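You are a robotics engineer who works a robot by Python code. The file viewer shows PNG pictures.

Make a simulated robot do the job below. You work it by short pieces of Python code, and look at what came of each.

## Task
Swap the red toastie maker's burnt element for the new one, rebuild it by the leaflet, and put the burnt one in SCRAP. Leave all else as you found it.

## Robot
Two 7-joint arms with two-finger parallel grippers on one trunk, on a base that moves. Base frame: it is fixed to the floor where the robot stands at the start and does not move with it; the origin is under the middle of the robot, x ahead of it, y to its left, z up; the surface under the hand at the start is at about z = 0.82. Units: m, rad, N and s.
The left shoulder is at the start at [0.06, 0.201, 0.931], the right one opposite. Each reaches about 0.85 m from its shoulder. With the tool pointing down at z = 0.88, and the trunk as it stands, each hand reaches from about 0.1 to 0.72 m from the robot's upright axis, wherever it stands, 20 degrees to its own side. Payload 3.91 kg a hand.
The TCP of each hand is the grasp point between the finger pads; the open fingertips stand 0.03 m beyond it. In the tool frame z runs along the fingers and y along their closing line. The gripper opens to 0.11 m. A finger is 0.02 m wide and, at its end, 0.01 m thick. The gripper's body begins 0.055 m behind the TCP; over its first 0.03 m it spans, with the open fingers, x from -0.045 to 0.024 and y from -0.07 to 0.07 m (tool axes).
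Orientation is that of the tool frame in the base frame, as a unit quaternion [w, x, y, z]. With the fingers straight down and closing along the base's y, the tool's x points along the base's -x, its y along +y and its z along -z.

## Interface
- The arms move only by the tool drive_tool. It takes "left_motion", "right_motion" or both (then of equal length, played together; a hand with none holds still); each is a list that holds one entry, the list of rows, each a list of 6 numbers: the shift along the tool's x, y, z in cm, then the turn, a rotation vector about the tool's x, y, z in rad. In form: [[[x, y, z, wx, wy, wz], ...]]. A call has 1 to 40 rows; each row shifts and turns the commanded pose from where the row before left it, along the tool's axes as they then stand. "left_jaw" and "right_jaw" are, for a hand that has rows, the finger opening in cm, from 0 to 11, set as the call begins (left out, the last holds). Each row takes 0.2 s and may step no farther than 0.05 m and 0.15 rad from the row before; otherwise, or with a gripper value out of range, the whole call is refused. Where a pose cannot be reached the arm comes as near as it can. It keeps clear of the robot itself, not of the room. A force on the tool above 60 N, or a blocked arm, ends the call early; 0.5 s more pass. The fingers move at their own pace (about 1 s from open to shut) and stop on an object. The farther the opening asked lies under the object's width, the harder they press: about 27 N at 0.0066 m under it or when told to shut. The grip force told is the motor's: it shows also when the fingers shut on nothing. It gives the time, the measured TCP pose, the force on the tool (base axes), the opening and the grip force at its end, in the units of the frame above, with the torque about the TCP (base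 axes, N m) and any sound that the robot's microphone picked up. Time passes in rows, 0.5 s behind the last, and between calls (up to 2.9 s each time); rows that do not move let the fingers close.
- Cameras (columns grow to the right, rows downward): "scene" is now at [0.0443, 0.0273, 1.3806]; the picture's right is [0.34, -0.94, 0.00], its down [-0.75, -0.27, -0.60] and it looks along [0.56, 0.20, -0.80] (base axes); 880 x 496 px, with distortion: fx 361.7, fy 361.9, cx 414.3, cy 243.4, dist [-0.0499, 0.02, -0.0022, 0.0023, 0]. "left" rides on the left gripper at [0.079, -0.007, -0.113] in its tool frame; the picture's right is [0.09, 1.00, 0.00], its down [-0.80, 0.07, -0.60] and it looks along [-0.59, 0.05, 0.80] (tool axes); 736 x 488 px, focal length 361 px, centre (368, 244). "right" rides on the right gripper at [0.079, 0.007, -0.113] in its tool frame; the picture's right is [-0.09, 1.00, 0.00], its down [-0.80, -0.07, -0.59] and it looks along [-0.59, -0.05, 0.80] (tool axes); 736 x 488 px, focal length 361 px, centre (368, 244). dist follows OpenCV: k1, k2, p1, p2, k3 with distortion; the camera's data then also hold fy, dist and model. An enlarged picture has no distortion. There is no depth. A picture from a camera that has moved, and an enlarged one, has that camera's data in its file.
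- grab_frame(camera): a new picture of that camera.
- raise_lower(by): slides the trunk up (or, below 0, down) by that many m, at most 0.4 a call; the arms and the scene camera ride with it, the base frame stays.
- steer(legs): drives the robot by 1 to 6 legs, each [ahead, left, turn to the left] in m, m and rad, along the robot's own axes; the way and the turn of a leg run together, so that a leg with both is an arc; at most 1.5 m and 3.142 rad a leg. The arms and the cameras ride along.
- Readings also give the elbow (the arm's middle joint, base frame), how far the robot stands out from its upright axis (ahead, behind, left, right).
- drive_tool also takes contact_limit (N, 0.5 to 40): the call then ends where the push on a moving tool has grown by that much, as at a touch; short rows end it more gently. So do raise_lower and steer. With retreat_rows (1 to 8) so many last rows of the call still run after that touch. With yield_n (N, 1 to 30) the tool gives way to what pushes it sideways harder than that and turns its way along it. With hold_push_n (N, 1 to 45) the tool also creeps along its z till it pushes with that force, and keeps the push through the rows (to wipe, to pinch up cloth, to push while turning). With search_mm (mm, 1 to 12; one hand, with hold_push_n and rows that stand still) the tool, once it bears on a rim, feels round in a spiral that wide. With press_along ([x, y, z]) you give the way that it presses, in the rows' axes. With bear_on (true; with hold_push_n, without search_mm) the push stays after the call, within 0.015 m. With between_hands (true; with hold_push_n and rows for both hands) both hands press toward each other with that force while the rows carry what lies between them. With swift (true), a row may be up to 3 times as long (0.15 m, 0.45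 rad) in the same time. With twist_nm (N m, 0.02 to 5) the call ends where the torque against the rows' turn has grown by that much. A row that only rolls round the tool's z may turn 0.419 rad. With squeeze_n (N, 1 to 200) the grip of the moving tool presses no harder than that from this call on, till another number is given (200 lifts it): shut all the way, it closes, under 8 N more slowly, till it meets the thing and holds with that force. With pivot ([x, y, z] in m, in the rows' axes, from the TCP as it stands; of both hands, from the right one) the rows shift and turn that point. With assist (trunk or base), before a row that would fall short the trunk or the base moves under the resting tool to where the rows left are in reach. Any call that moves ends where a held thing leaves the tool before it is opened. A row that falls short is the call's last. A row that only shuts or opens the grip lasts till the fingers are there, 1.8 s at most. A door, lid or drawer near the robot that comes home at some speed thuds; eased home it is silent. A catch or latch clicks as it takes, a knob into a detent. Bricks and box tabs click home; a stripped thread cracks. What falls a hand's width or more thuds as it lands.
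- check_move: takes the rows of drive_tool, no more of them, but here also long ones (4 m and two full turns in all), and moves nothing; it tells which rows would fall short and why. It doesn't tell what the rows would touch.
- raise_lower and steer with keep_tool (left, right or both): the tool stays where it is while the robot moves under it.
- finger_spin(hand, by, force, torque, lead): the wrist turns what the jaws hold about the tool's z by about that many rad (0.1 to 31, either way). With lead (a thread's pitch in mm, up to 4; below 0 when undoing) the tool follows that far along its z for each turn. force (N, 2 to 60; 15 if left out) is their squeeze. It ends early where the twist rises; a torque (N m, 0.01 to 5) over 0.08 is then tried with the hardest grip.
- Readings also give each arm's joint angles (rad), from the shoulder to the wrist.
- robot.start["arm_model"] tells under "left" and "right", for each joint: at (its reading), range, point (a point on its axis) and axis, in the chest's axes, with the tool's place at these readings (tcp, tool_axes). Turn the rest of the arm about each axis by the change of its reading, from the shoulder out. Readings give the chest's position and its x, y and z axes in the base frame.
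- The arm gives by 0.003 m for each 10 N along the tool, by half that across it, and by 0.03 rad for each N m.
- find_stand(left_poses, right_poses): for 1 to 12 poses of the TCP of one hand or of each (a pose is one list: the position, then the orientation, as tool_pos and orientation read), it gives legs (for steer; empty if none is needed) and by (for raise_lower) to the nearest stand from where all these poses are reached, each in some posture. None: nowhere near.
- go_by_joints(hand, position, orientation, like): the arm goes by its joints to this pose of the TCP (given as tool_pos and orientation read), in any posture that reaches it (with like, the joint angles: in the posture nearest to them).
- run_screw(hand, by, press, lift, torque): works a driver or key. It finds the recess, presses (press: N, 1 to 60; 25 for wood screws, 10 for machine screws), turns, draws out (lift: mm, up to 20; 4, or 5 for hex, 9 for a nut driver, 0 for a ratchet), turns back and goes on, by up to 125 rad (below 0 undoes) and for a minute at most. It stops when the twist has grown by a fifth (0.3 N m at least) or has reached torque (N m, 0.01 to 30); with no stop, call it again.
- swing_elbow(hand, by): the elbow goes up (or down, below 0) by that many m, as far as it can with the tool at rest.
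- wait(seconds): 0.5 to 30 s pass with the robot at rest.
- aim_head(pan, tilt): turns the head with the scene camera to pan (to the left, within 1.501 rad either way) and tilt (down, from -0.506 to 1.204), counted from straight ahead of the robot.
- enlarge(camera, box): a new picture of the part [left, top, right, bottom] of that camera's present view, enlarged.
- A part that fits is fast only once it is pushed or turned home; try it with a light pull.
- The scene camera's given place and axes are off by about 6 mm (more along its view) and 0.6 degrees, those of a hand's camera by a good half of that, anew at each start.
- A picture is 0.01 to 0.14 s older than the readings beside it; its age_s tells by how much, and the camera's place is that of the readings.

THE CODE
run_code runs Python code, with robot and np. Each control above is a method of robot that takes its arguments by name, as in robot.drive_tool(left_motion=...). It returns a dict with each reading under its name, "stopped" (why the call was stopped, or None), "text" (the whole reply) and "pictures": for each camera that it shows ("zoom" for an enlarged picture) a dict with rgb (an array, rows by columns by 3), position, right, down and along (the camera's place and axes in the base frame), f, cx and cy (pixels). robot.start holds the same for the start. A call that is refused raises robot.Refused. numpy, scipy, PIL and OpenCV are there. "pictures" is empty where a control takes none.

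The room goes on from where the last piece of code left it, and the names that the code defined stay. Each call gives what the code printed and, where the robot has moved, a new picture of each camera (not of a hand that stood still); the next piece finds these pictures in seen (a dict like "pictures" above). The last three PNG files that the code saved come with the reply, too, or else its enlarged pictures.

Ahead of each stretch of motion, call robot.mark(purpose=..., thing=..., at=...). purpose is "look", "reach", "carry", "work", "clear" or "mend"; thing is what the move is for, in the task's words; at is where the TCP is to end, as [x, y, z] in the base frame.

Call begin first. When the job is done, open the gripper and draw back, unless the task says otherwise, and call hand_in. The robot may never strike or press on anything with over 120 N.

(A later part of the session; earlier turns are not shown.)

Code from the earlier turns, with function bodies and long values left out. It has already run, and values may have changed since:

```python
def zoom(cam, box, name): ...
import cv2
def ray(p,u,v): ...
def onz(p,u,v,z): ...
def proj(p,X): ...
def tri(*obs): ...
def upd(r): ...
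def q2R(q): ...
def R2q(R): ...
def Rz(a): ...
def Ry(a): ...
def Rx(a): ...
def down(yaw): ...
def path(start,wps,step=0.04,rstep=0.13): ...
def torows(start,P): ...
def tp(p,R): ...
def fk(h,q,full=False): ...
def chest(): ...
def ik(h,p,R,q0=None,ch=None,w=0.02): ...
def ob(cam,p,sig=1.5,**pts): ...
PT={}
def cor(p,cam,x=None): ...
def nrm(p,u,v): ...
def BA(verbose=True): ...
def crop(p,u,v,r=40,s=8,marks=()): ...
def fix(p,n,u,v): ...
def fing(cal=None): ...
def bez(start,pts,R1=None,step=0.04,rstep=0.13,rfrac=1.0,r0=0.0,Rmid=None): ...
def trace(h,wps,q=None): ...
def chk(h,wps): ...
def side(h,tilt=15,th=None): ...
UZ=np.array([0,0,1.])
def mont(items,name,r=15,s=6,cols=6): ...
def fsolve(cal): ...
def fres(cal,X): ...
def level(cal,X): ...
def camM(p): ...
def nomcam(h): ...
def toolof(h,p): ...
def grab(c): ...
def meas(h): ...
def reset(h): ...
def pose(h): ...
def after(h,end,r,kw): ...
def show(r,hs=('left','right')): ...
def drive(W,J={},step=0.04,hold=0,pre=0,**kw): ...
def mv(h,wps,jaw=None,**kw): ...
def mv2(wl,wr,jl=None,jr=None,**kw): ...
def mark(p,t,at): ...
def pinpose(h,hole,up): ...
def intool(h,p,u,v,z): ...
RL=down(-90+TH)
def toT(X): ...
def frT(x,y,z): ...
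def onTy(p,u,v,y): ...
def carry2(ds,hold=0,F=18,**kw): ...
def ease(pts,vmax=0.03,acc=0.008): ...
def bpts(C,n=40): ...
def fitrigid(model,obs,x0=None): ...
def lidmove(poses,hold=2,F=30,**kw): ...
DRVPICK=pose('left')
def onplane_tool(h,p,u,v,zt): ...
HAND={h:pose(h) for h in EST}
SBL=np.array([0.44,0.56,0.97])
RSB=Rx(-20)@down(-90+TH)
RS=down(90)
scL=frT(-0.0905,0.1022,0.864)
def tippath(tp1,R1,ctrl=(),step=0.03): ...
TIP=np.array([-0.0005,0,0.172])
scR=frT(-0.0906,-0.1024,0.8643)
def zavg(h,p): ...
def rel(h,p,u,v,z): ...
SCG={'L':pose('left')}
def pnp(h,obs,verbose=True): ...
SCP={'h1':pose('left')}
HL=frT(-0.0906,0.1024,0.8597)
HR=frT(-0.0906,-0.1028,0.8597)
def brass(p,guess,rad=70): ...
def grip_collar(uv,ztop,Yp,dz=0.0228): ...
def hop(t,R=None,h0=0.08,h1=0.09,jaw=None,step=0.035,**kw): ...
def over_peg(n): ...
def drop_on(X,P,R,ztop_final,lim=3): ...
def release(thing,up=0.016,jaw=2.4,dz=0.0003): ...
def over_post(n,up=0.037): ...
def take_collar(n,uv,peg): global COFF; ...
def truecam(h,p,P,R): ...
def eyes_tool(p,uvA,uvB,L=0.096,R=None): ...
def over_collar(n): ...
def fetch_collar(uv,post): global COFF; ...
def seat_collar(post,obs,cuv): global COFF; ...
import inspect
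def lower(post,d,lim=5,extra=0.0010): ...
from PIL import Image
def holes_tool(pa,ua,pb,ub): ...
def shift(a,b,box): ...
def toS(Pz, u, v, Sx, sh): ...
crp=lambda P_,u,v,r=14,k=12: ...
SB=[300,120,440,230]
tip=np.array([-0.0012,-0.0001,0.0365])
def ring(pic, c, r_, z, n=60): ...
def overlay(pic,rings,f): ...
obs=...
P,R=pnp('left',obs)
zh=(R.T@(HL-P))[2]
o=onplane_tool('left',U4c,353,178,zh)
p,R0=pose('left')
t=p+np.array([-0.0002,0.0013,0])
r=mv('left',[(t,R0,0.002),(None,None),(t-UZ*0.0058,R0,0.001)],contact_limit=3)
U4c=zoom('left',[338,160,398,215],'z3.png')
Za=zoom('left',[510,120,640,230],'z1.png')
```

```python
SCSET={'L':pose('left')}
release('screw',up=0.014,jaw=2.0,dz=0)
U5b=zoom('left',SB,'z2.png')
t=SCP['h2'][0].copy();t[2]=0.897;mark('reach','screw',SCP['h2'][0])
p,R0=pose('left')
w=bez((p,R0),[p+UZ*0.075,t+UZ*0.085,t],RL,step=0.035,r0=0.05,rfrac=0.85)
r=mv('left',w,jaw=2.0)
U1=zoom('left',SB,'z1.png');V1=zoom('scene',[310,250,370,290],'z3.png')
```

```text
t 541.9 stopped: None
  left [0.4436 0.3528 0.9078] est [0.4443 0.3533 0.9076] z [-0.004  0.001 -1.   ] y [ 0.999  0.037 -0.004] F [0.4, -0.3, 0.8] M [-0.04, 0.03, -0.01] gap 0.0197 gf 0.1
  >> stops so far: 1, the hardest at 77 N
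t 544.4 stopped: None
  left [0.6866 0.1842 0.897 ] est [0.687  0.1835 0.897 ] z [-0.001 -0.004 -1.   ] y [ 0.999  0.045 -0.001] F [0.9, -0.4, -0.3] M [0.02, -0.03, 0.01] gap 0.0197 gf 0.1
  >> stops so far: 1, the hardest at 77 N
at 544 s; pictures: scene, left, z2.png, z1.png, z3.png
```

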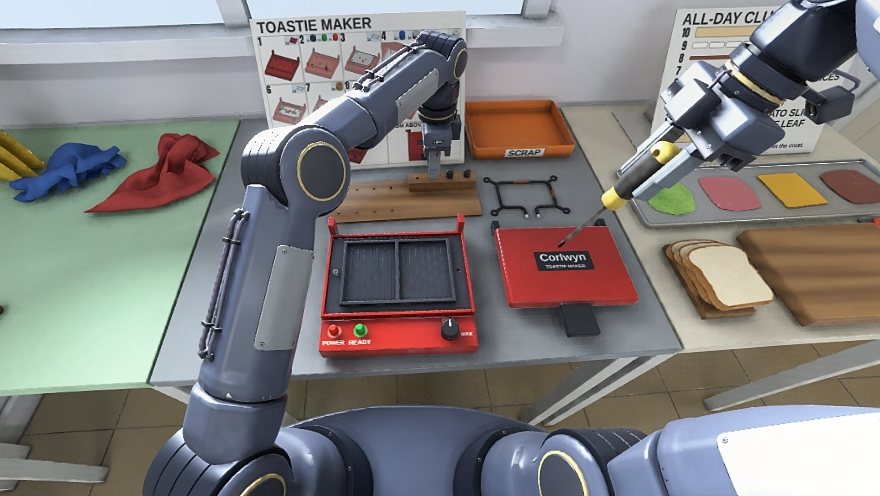

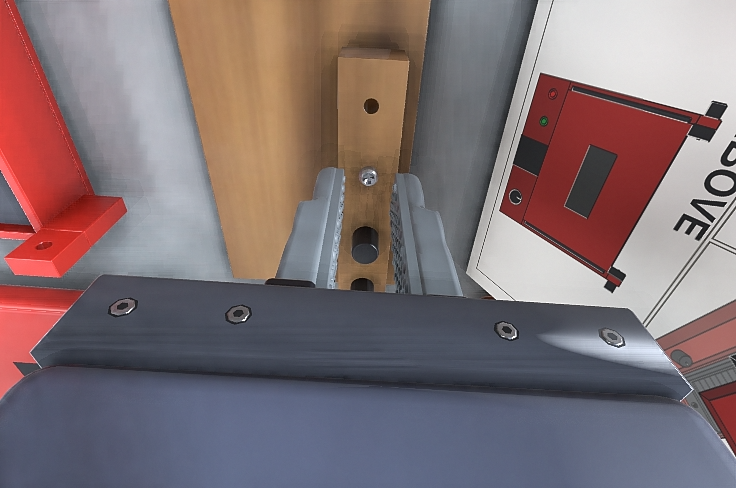

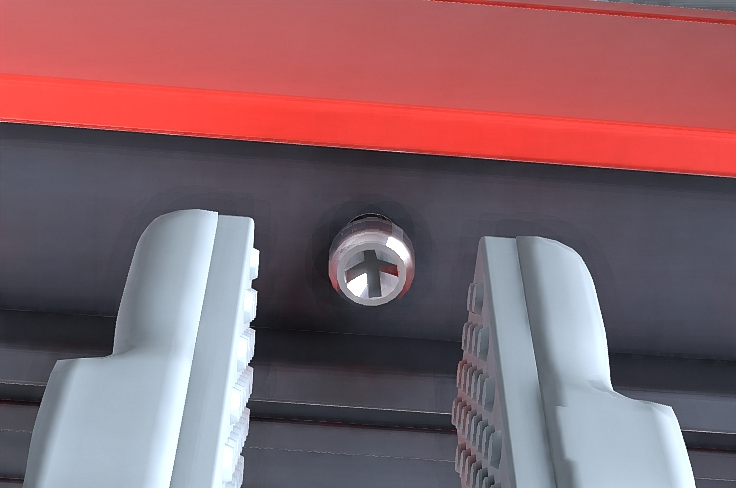

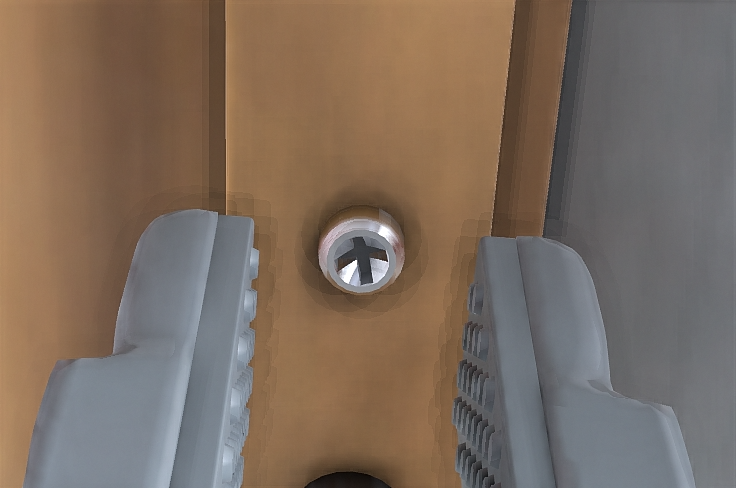

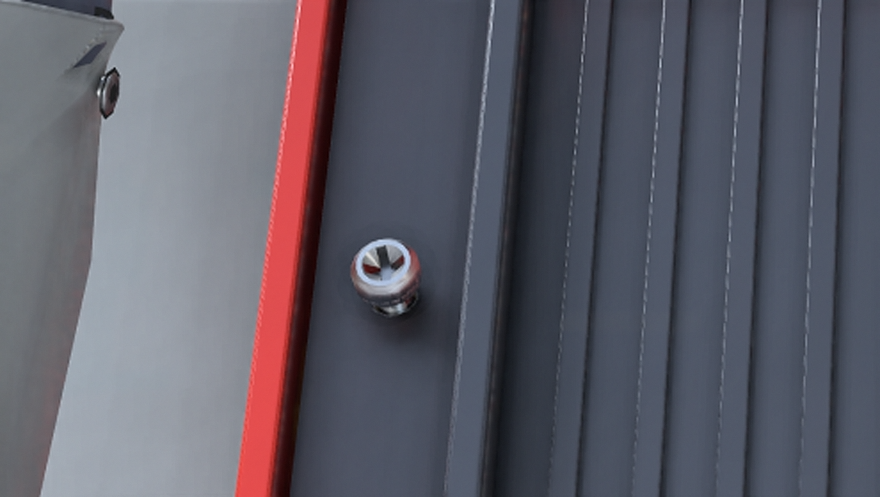

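```python
p,R=pose('left')
o=onplane_tool('left',U1,360.5,261,0.0403);print(o)
Pm=toolof('left',U1)[0];Pm=0.5*(Pm+np.array(r['left_tool_pos']))
t=Pm+R@np.array([o[0],o[1],0]);t[2]=0.8806;print(t-p);mark('reach','screw',t)
r=mv('left',[(t+UZ*0.005,RL,0.006),(t,RL,0.0015)],contact_limit=3)
r=mv('left',[(None,None)]*3,jaw=0)
U3=zoom('left',SB,'z1.png')
```

```text
[0.0008 0.0001 0.0403]
[-0.0004  0.0017 -0.0164]
t 545.9 stopped: None
  left [0.6874 0.1846 0.8815] est [0.6868 0.185  0.8808] z [ 0.002 -0.005 -1.   ] y [0.999 0.045 0.002] F [-0.1, 0.0, 0.2] M [-0.01, -0.04, -0.03] gap 0.0197 gf 0.1
  >> stops so far: 1, the hardest at 77 N
t 547.1 stopped: None
  left [0.6876 0.1841 0.8826] est [0.687  0.1848 0.8812] z [-0.    -0.005 -1.   ] y [ 0.999  0.037 -0.   ] F [-0.4, -0.8, 0.6] M [0.0, 0.0, 0.0] gap 0.0081 gf 27.1
  >> left_mean force: [-0.42, 0.12, 0.32]
  >> right_mean force: [0.23, 0.09, -0.78]
  >> stops so far: 1, the hardest at 77 N
at 547 s; pictures: scene, left, z1.png
```

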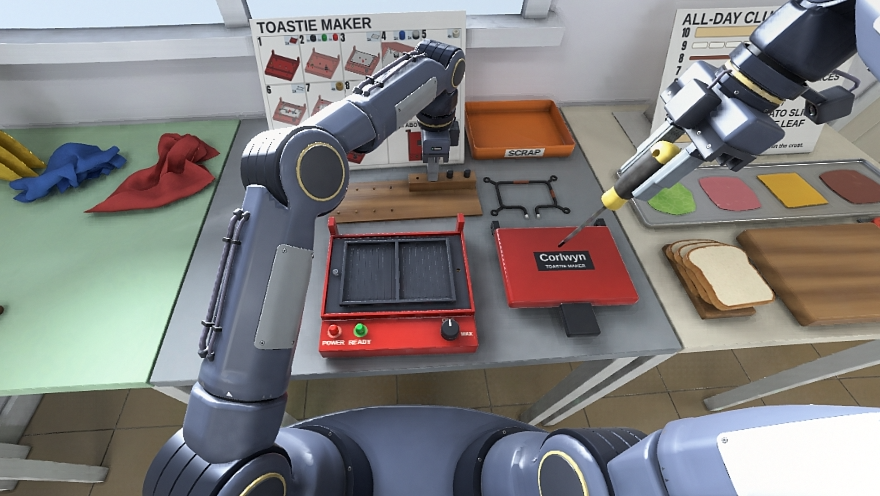

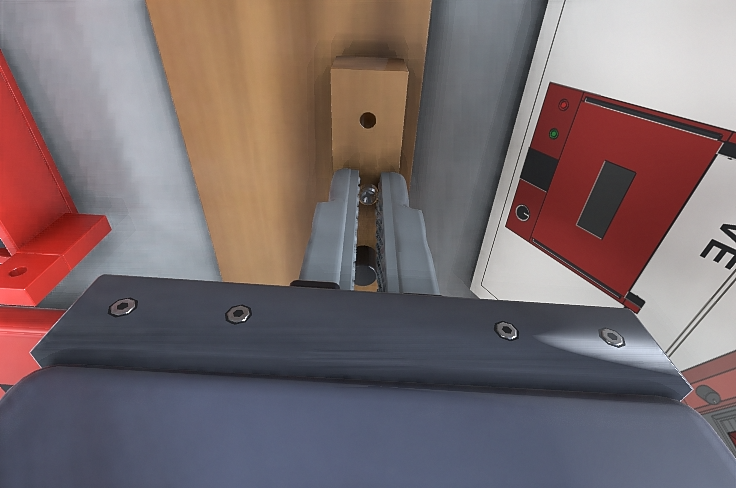

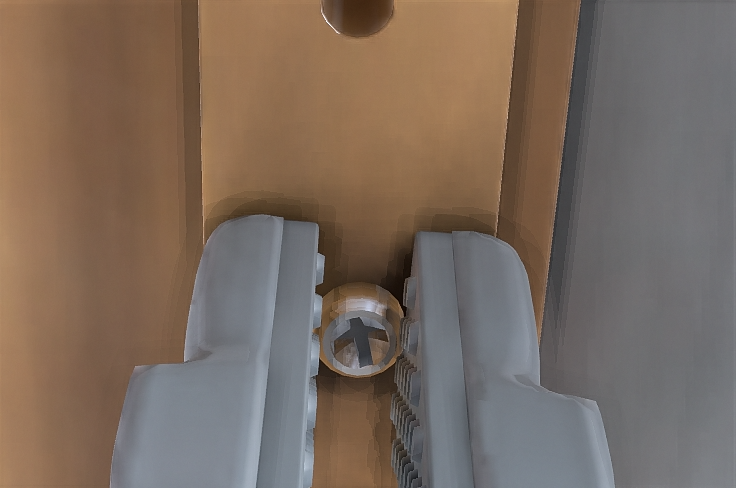

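```python
p,R=pose('left');SHO=onplane_tool('left',U3,361,342,0.0247);print(SHO)
t=np.array([HR[0]-0.0003,HR[1]-0.0015,0.902]);t[:2]-=(R@np.array([SHO[0],SHO[1],0]))[:2];print(t,SCG['R'][0])
mark('carry','screw',t-UZ*0.01)
r=mv('left',[(p+UZ*0.004,R,0.004),(p+UZ*0.013,R,0.009)])
assert 0.006<r['left_finger_gap']<0.01
a,Ra=pose('left')
w=bez((a,Ra),[a+UZ*0.085,t+UZ*0.075,t],RL,step=0.03,r0=0.05,rfrac=0.85)
r=mv('left',w)
U4b=zoom('left',[338,160,398,215],'z3.png');Za=zoom('left',[510,140,650,270],'z1.png');Zb=zoom('left',[90,90,230,220],'z2.png')
```

```text
[-0.0001  0.0003  0.0247]
[0.4528 0.1475 0.902 ] [0.454  0.1466 0.8907]
t 547.9 stopped: None
  left [0.6892 0.1839 0.894 ] est [0.6874 0.1847 0.8942] z [ 0.001 -0.005 -1.   ] y [0.999 0.036 0.   ] F [0.6, 0.5, -0.1] M [0.05, 0.0, 0.04] gap 0.0081 gf 27.1
  >> stops so far: 1, the hardest at 77 N
t 550.3 stopped: None
  left [0.4527 0.1479 0.9018] est [0.4528 0.1475 0.902 ] z [-0.    -0.005 -1.   ] y [ 0.999  0.037 -0.   ] F [-0.3, 0.1, 0.0] M [0.02, 0.01, -0.01] gap 0.0081 gf 27.3
  >> stops so far: 1, the hardest at 77 N
at 550 s; pictures: scene, left, z3.png, z1.png, z2.png
```

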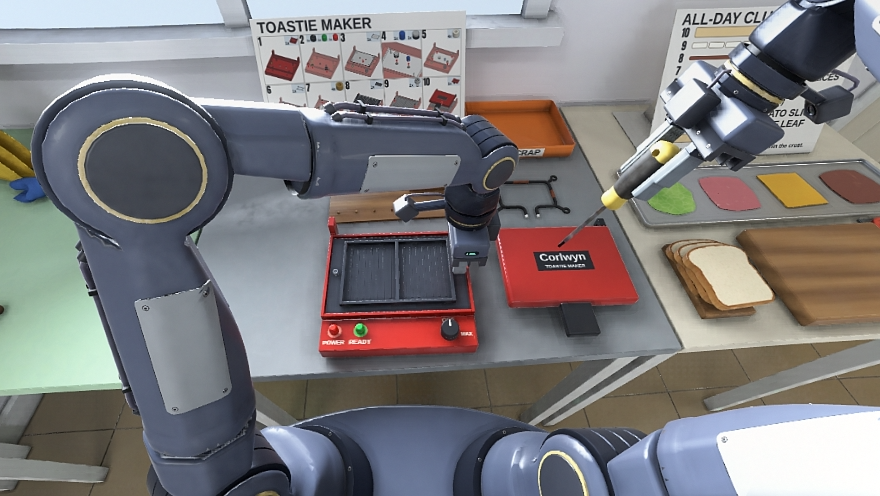

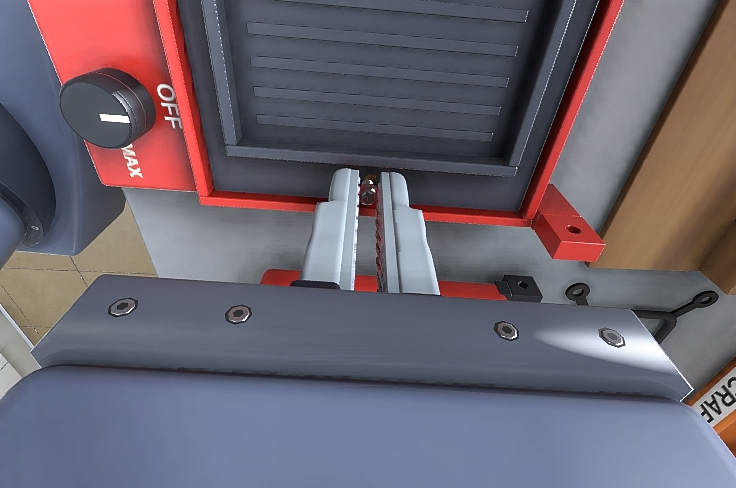

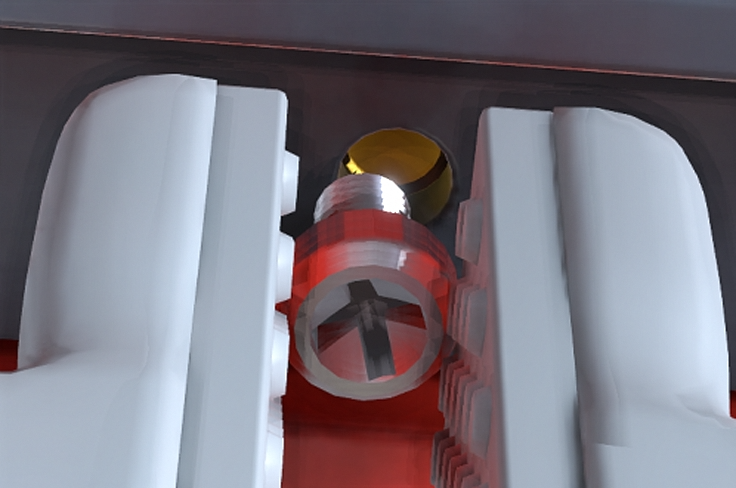

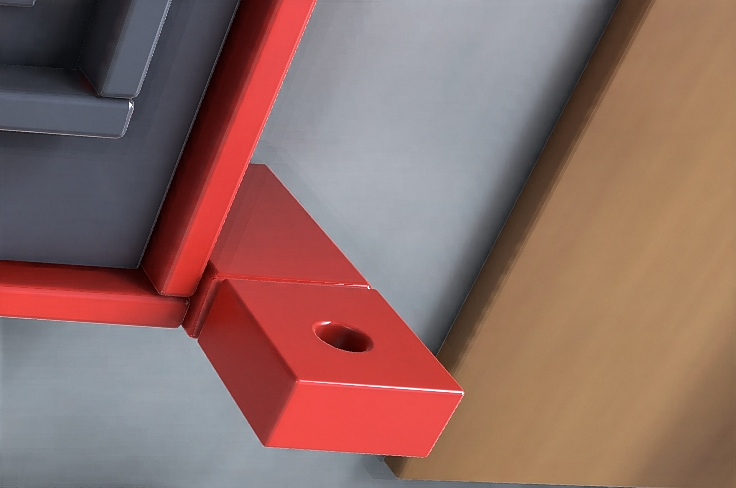

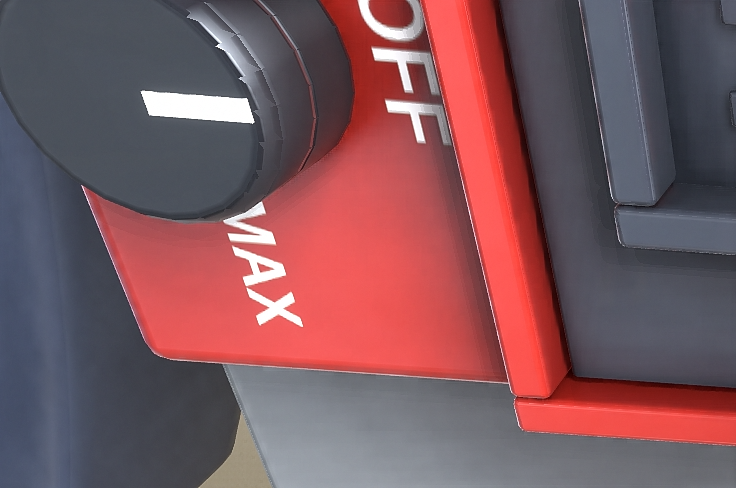

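```python
obs=[(Za,PT['RL_if'],298,380),(Za,PT['RL_ib'],464,392),(Za,PT['RL_of'],263,446),(Za,PT['RL_ob'],429,458),(Zb,PT['tFR'],152,358),(Zb,PT['knobI'],144,103),(U4b,HR,395,178.5)]
P,R=pnp('left',obs);print(P)
zh=(R.T@(HR-P))[2];print('hole depth',zh)
o=onplane_tool('left',U4b,395,178.5,zh);print(o)
tip=onplane_tool('left',U4b,362.5,215,0.0367);print('tip',tip,'head',onplane_tool('left',U4b,368,333,0.0247))
d=R@(o-tip);print(d)
```

```text
pnp res [-0.11  0.38  0.33 -0.06  0.04  0.51 -0.19 -0.3   0.83  0.49 -0.15 -1.31 -0.79 -0.28] dx [ -0.6   1.3  -2.6  -0.4 -12.6   0.2] true-est [-0.4  0.6 -3. ]
[0.4523 0.1481 0.899 ]
hole depth 0.0392875788035833
[0.0007 0.0014 0.0393]
tip [-0.0002 -0.0002  0.0367] head [-0.0003  0.0001  0.0247]
[ 0.0016  0.001  -0.0026]
at 550 s; pictures: none, as the robot has not moved
```

```python
Qa=zoom('left',[510,120,640,230],'q1.png');Qb=zoom('left',[110,130,230,250],'q2.png')
import os;os.remove('q1.png');os.remove('q2.png')
zl=0.0381-0.0063
a=onplane_tool('left',Qa,262,237,zl);b=onplane_tool('left',Qb,401,62,zl);Lw=np.linalg.norm(a-b);print(a,b,Lw)
for z in (0.033,0.034,0.035,0.036):
    a=onplane_tool('left',Za,181,328,z);b=onplane_tool('left',Zb,521,430,z);print(z+0.0063,a,b,np.linalg.norm(a-b),onplane_tool('left',U4b,395,178.5,z+0.0063))
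```

```text
[0.0144 0.0779 0.0318] [ 0.0133 -0.0795  0.0318] 0.15744946796817316
0.0393 [-0.0144  0.0795  0.033 ] [-0.0154 -0.0762  0.033 ] 0.15567183143339713 [0.0007 0.0014 0.0393]
0.0403 [-0.015   0.0801  0.034 ] [-0.016  -0.0767  0.034 ] 0.1567495956356276 [0.0002 0.0014 0.0403]
0.0413 [-0.0156  0.0807  0.035 ] [-0.0166 -0.0772  0.035 ] 0.15782735983785812 [-0.0003  0.0015  0.0413]
0.0423 [-0.0163  0.0813  0.036 ] [-0.0173 -0.0777  0.036 ] 0.1589051240400886 [-0.0008  0.0015  0.0423]
at 550 s; pictures: 888_zoom.png, 889_zoom.png
```

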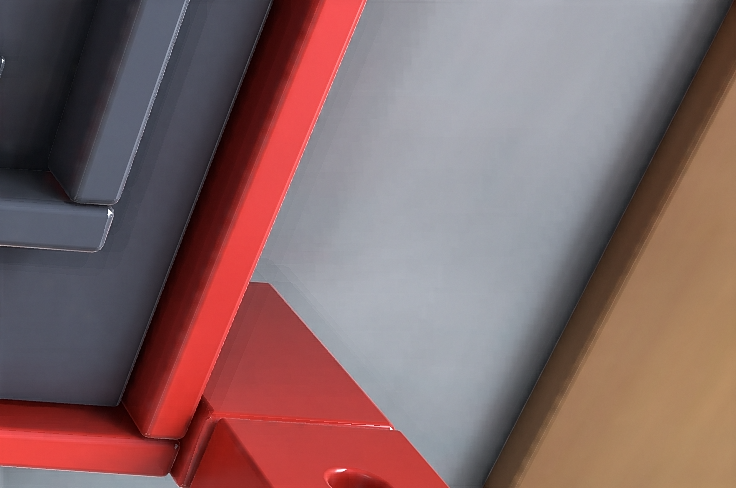

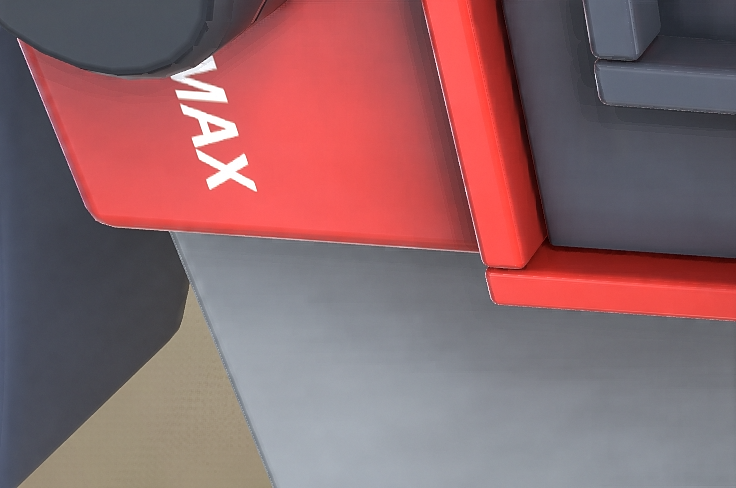

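```python
p,R0=pose('left');t=p+np.array([0.0015,0.0004,0]);mark('carry','screw',t-UZ*0.008)
r=mv('left',[(t-UZ*0.002,R0,0.0015),(None,None),(t-UZ*0.0088,R0,0.001)],contact_limit=3)
print(pose('left')[0]-p)
U4c=zoom('left',[338,160,398,215],'z3.png')
```

```text
t 552.2 stopped: stopped in row 7 (left hand): the force on the tool changed by as much as was asked; the commanded pose now lies on the row's line, as far along as the tool got
  left [0.4536 0.1482 0.8989] est [0.4536 0.1482 0.8989] z [ 0.001 -0.005 -1.   ] y [0.999 0.036 0.001] F [0.5, 0.5, 0.1] M [0.01, 0.02, -0.02] gap 0.0081 gf 26.9
  >> stops so far: 1, the hardest at 77 N
  >> stopped in row 7 (left hand): the force on the tool changed by as much as was asked; the commanded pose now lies on the row's line, as far along as the tool got
[ 0.0009  0.0006 -0.0031]
at 552 s; pictures: scene, left, z3.png
```

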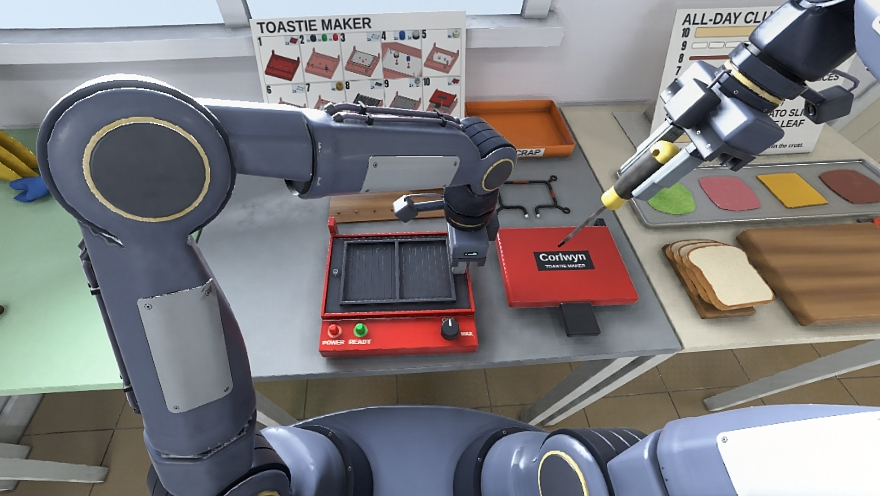

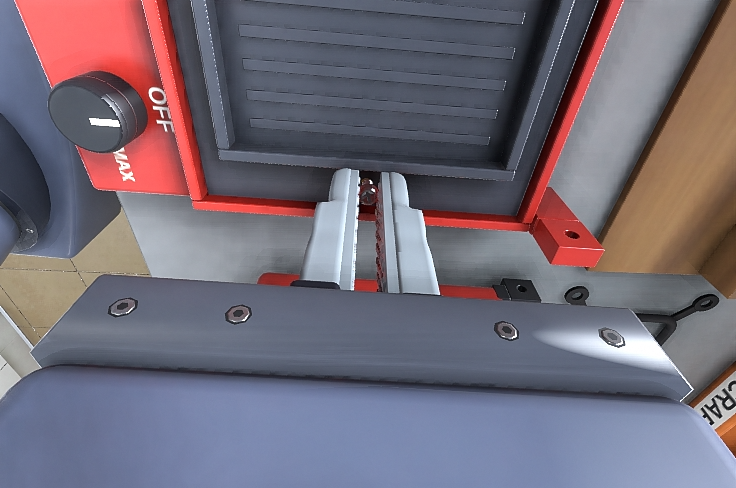

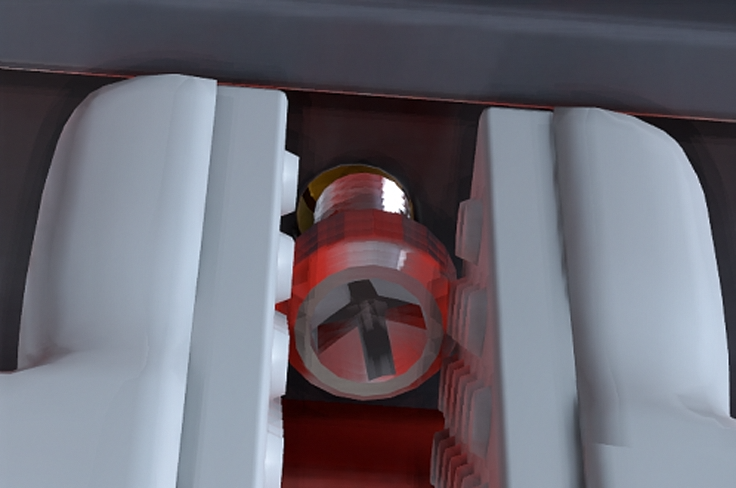

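```python
Za=zoom('left',[510,140,650,270],'z1.png');Zb=zoom('left',[90,90,230,220],'z2.png')
for zh in (0.0367,0.038,0.039):
    print(zh,'hole',onplane_tool('left',U4c,356,215,zh),'frame edge',onplane_tool('left',U4c,380,96,zh-0.0099))
print('finger edge',onplane_tool('left',U4c,280,89,0.0295),onplane_tool('left',U4c,280,89,0.0275))
V1=zoom('scene',[430,245,490,285],'z3.png')
```

```text
0.0367 hole [-0.0002 -0.0006  0.0367] frame edge [ 0.0111 -0.0003  0.0268]
0.038 hole [-0.0009 -0.0005  0.038 ] frame edge [ 0.0105 -0.0002  0.0281]
0.039 hole [-0.0014 -0.0005  0.039 ] frame edge [ 0.01   -0.0002  0.0291]
finger edge [ 0.0098 -0.005   0.0295] [ 0.0107 -0.005   0.0275]
at 552 s; pictures: z1.png, z2.png, z3.png
```

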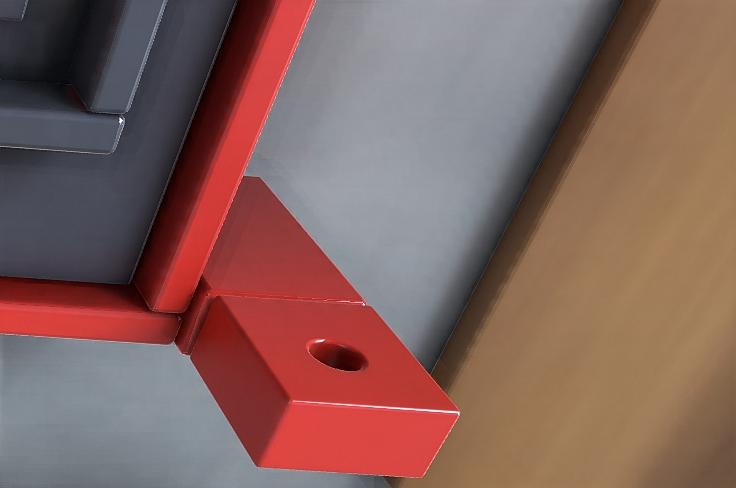

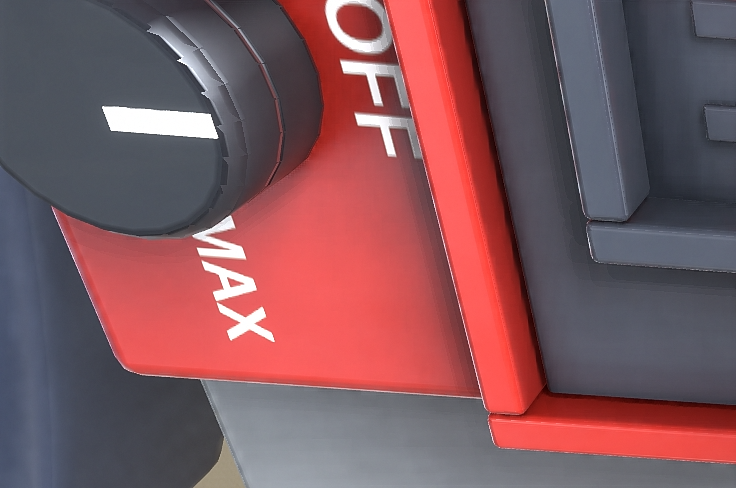

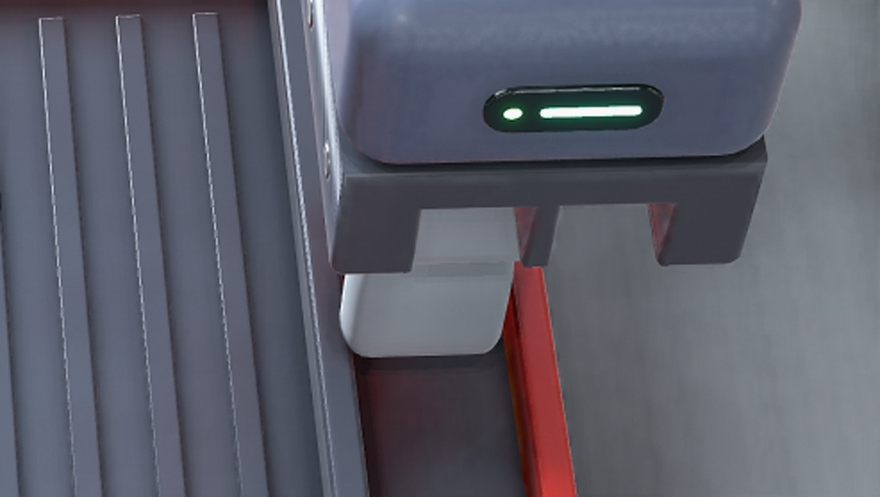

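```python
for z in (0.030,0.031,0.032,0.033):
    a=onplane_tool('left',Za,174,345,z);b=onplane_tool('left',Zb,495,446,z);print(z+0.0063,a,b,np.linalg.norm(a-b))
print(toolof('left',Za)[0])
```

```text
0.0363 [-0.0151  0.0777  0.03  ] [-0.016  -0.0783  0.03  ] 0.15605096193920773
0.0373 [-0.0158  0.0783  0.031 ] [-0.0167 -0.0788  0.031 ] 0.15715426653525158
0.0383 [-0.0164  0.0789  0.032 ] [-0.0173 -0.0793  0.032 ] 0.1582575711312954
0.0393 [-0.017   0.0795  0.033 ] [-0.018  -0.0798  0.033 ] 0.15936087572733926
[0.4545 0.1482 0.8992]
at 552 s; pictures: none, as the robot has not moved
```

```python
p,R0=pose('left');t=p+np.array([-0.0001,-0.0007,0])
r=mv('left',[(t,R0,0.0015),(None,None),(t-UZ*0.0056,R0,0.001)],contact_limit=3)
print(pose('left')[0]-p)
U4c=zoom('left',[338,160,398,215],'z3.png')
```

```text
t 554.2 stopped: stopped in row 8 (left hand): the force on the tool changed by as much as was asked; the commanded pose now lies on the row's line, as far along as the tool got
  left [0.4551 0.1472 0.8939] est [0.4551 0.1472 0.8939] z [ 0.    -0.005 -1.   ] y [0.999 0.037 0.   ] F [0.3, -0.8, -0.7] M [-0.01, 0.0, 0.04] gap 0.0072 gf 27.3
  >> stops so far: 1, the hardest at 77 N
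  >> stopped in row 8 (left hand): the force on the tool changed by as much as was asked; the commanded pose now lies on the row's line, as far along as the tool got
[ 0.0014 -0.001  -0.005 ]
at 554 s; pictures: scene, left, z3.png
```

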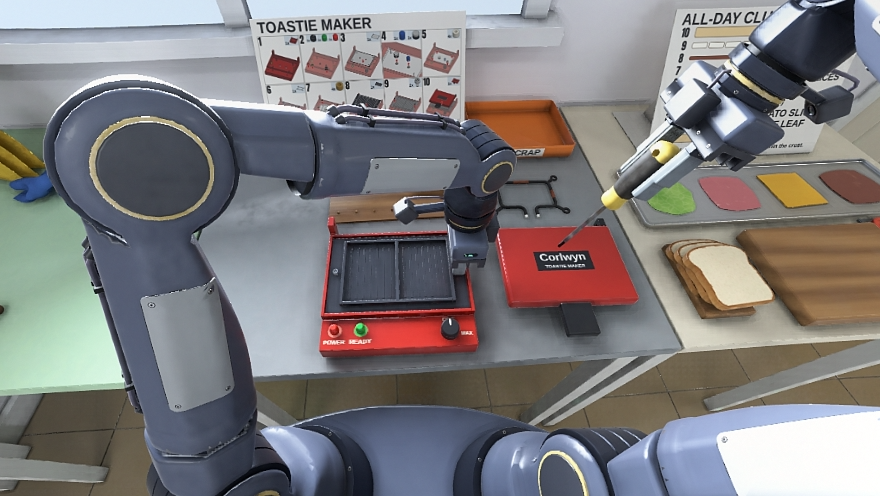

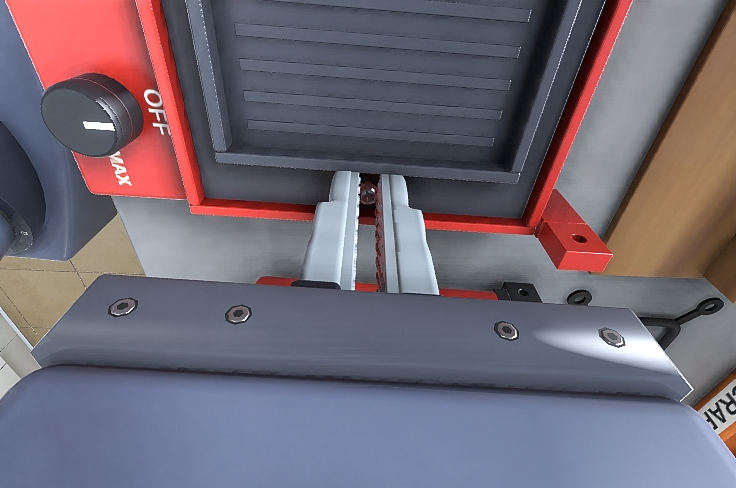

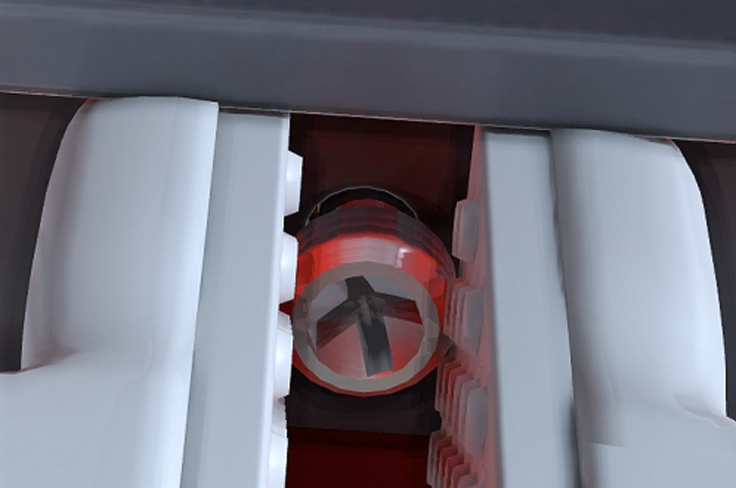

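```python
release('screw',up=0.014,jaw=2.0,dz=0)
U5b=zoom('left',SB,'z2.png')
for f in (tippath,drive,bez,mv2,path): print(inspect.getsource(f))
print(scL,scR,TIP,SBL,HAND,DRVPICK)
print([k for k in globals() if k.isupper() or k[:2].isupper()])
```

```text
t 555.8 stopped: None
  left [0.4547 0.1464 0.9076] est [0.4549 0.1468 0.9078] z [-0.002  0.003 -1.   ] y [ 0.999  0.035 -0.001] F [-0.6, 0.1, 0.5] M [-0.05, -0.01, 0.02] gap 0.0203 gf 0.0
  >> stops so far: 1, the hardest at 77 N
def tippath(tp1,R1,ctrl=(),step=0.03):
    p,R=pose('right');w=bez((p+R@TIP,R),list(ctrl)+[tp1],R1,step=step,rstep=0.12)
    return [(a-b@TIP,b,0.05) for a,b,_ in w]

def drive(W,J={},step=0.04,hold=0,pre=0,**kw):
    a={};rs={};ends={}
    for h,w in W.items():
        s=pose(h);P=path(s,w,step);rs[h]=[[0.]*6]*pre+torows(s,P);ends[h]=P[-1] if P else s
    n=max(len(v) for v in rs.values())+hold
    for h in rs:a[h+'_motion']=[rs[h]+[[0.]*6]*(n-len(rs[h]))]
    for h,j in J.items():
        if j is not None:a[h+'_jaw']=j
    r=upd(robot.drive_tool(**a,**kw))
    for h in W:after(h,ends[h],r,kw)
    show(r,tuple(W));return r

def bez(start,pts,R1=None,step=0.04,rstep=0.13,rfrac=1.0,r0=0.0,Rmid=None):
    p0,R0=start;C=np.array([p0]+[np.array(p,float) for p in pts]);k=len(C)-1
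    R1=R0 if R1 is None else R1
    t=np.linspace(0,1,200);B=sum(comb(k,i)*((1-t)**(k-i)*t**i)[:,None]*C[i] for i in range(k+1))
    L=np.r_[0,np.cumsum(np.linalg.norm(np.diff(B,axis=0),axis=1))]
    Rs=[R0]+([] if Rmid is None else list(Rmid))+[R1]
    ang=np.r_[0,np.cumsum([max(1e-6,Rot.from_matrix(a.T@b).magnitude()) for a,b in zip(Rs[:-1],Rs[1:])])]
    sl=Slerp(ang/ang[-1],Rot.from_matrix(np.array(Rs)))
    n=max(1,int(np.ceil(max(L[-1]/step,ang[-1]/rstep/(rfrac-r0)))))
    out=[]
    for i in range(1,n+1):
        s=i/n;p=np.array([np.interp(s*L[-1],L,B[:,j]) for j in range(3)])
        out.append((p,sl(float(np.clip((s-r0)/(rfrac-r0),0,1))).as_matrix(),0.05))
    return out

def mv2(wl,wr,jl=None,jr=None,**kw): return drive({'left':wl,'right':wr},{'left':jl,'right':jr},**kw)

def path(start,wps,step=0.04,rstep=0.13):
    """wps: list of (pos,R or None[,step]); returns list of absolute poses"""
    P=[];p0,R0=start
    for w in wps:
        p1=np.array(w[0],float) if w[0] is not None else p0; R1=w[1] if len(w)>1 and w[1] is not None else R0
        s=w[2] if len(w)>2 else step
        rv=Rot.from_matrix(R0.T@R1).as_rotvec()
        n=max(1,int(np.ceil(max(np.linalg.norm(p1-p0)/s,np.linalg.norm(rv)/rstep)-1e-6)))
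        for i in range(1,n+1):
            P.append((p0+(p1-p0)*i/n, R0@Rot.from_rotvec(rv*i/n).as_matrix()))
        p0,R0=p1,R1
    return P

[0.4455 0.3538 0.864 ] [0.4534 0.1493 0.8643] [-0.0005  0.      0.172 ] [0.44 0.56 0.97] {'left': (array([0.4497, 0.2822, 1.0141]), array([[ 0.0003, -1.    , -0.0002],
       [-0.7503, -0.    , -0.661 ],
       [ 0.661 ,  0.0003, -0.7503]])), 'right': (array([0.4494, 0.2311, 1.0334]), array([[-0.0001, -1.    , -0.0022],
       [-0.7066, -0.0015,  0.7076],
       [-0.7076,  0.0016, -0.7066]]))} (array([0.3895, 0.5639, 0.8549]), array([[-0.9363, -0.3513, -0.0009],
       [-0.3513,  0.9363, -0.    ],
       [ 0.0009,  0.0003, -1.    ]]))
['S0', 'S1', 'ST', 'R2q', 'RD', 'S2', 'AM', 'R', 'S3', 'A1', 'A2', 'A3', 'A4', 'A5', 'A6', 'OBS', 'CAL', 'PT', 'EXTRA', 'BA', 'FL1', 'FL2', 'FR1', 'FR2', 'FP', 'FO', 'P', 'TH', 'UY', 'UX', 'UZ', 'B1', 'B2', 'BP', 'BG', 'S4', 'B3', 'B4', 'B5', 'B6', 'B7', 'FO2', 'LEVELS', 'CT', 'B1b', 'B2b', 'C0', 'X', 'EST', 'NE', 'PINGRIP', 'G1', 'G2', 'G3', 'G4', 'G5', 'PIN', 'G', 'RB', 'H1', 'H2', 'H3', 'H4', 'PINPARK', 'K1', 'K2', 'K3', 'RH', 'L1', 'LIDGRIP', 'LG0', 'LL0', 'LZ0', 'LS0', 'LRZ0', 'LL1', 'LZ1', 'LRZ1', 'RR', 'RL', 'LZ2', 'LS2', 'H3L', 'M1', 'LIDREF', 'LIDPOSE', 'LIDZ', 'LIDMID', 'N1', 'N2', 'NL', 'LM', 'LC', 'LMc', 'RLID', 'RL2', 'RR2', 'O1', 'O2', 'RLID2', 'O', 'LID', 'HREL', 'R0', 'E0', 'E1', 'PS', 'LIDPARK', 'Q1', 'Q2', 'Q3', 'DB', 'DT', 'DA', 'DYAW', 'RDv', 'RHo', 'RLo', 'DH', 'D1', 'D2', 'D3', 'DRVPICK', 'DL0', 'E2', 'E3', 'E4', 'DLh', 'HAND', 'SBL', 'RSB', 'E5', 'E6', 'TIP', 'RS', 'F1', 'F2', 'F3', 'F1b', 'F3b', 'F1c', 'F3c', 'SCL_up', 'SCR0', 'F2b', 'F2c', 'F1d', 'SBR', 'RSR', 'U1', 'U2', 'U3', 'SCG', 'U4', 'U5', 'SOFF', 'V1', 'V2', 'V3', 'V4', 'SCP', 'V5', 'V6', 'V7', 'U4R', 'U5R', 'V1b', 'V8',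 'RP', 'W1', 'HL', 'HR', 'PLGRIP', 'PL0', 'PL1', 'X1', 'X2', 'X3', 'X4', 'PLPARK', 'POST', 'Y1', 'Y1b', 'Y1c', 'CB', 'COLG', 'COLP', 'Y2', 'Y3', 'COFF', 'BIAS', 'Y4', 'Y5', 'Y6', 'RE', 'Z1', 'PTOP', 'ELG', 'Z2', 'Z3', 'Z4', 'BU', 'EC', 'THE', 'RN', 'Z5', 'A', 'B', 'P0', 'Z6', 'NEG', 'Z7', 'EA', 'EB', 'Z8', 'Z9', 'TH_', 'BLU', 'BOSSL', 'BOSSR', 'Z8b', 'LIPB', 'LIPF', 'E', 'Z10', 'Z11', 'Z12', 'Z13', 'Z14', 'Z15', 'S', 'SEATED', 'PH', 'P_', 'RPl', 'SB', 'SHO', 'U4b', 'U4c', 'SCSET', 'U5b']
at 556 s; pictures: scene, left, z2.png
```

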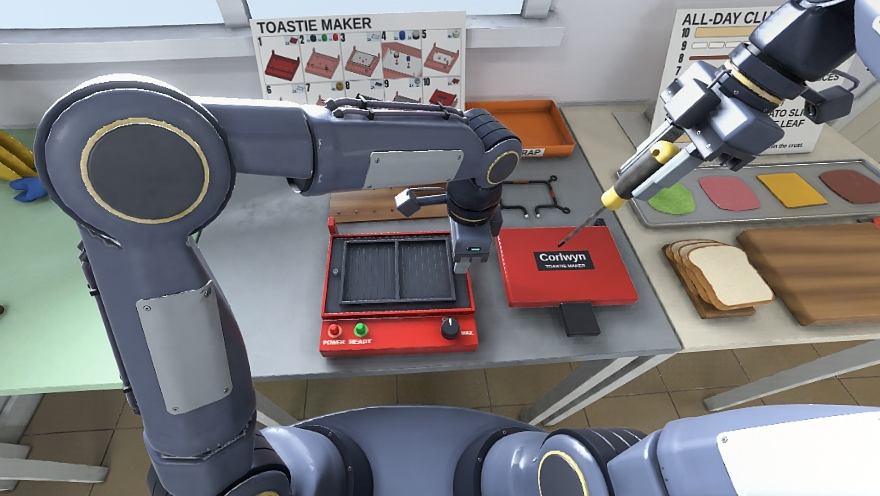

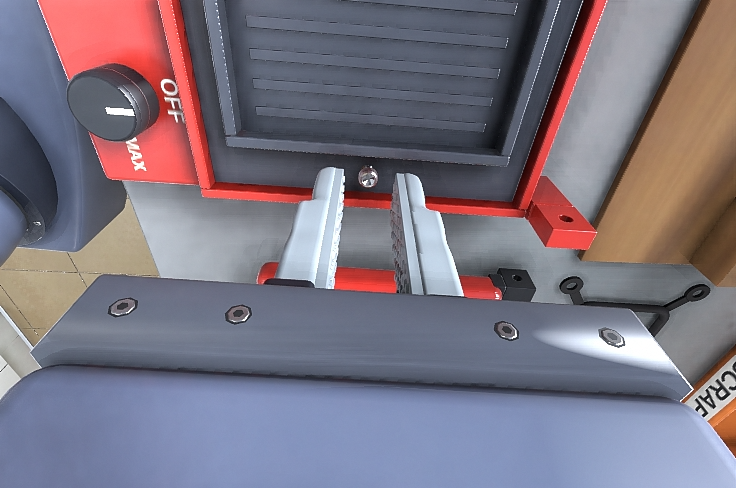

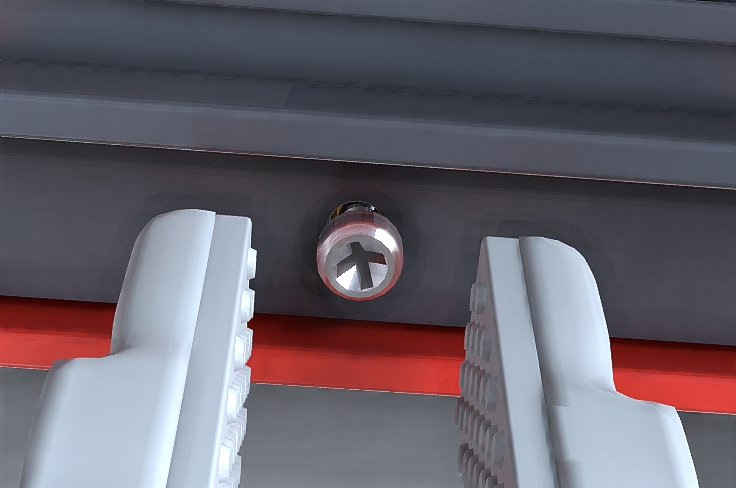

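```python
print(RS)
p,R0=pose('left')
wl=bez((p,R0),[p+UZ*0.07+np.array([0,0.03,0]),SBL+np.array([0,-0.12,0.01]),SBL],RSB,step=0.04,r0=0.3)
tp=np.array([HR[0]+0.0004,HR[1],0.868+0.008])
wr=[(None,None)]*3+tippath(tp,RS,ctrl=[np.array([0.452,0.10,0.93]),tp+UZ*0.035],step=0.02)
print(len(wl),len(wr))
mark('reach','screw',tp-RS@TIP)
r=mv2(wl,wr)
V1=zoom('scene',[430,240,490,280],'z1.png');F1n=zoom('right',[330,60,430,130],'z2.png')
```

```text
[[-0. -1.  0.]
 [-1.  0.  0.]
 [ 0.  0. -1.]]
11 12
t 559.3 stopped: None
  left [0.4397 0.5608 0.9707] est [0.4399 0.5603 0.9702] z [ 0.008 -0.344 -0.939] y [ 0.999  0.04  -0.006] F [-0.8, -0.4, 0.2] M [0.02, 0.02, 0.0] gap 0.0203 gf 0.1
  right [0.4545 0.1461 1.0473] est [0.454  0.1476 1.0478] z [ 0.001  0.002 -1.   ] y [-1.    -0.001 -0.001] F [-1.0, -1.3, -1.2] M [-0.04, 0.01, -0.01] gap 0.0328 gf 26.7
  >> stops so far: 1, the hardest at 77 N
at 559 s; pictures: scene, right, left, z1.png, z2.png
```

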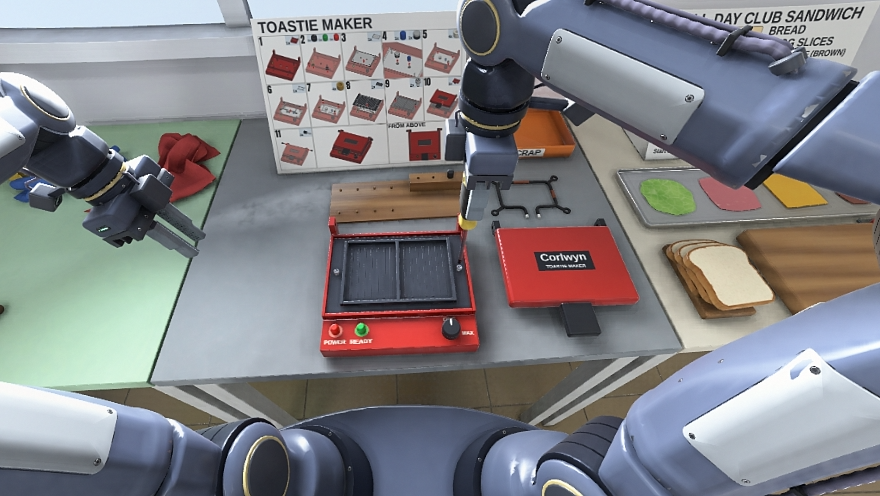

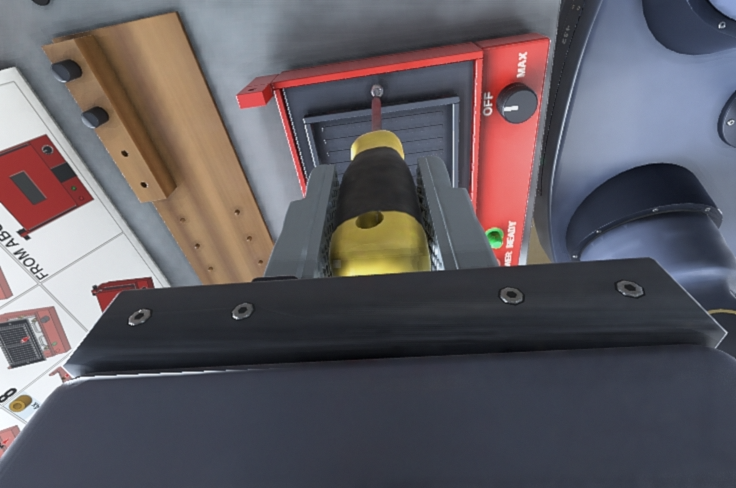

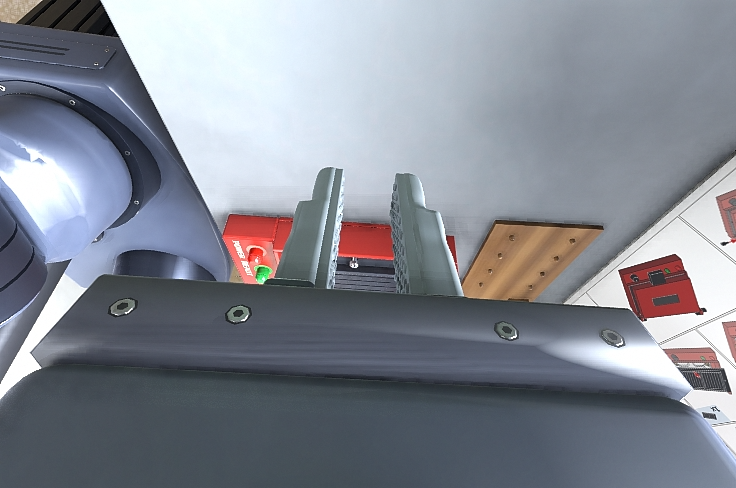

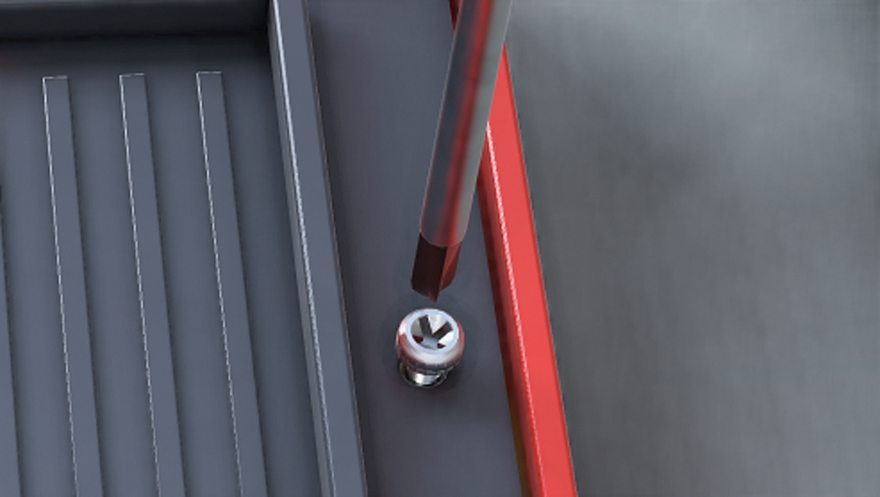

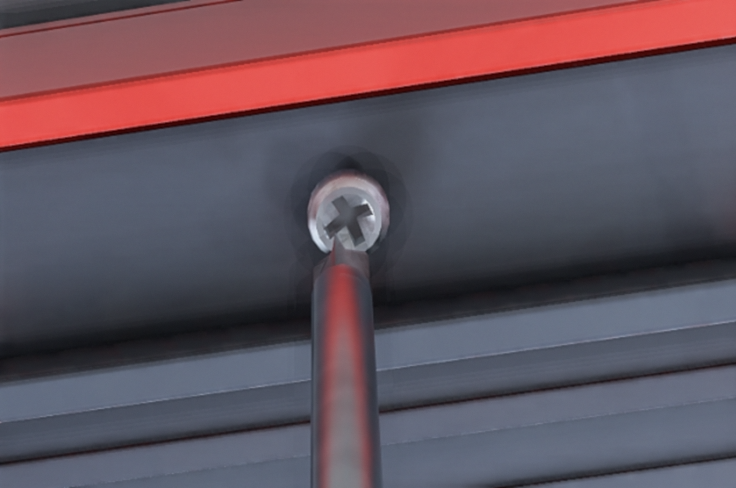

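```python
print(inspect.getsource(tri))
a=tri([(cor(V1,'scene'),433,288),(cor(F1n,'right'),341,252)]);b=tri([(cor(V1,'scene'),433,331),(cor(F1n,'right'),349,220)])
print(a,b)
```

```text
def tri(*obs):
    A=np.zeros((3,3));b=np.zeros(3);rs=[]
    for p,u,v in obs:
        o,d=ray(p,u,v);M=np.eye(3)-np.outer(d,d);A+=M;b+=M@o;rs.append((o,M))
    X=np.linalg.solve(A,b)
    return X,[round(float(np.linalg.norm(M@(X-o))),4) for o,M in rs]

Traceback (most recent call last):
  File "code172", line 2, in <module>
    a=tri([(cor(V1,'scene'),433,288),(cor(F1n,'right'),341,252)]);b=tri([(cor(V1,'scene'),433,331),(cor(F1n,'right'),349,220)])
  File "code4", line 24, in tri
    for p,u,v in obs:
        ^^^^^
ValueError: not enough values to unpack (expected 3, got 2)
at 559 s; pictures: none, as the robot has not moved
```

```python
a=tri((cor(V1,'scene'),433,288),(cor(F1n,'right'),341,252));b=tri((cor(V1,'scene'),433,331),(cor(F1n,'right'),349,220))
print(a,b,(b[0]-a[0])*1000)
```

```text
(array([0.4546, 0.1492, 0.8785]), [0.0005, 0.0005]) (array([0.4536, 0.1483, 0.8695]), [0.0005, 0.0005]) [-1.0197 -0.8798 -8.9537]
at 559 s; pictures: none, as the robot has not moved
```

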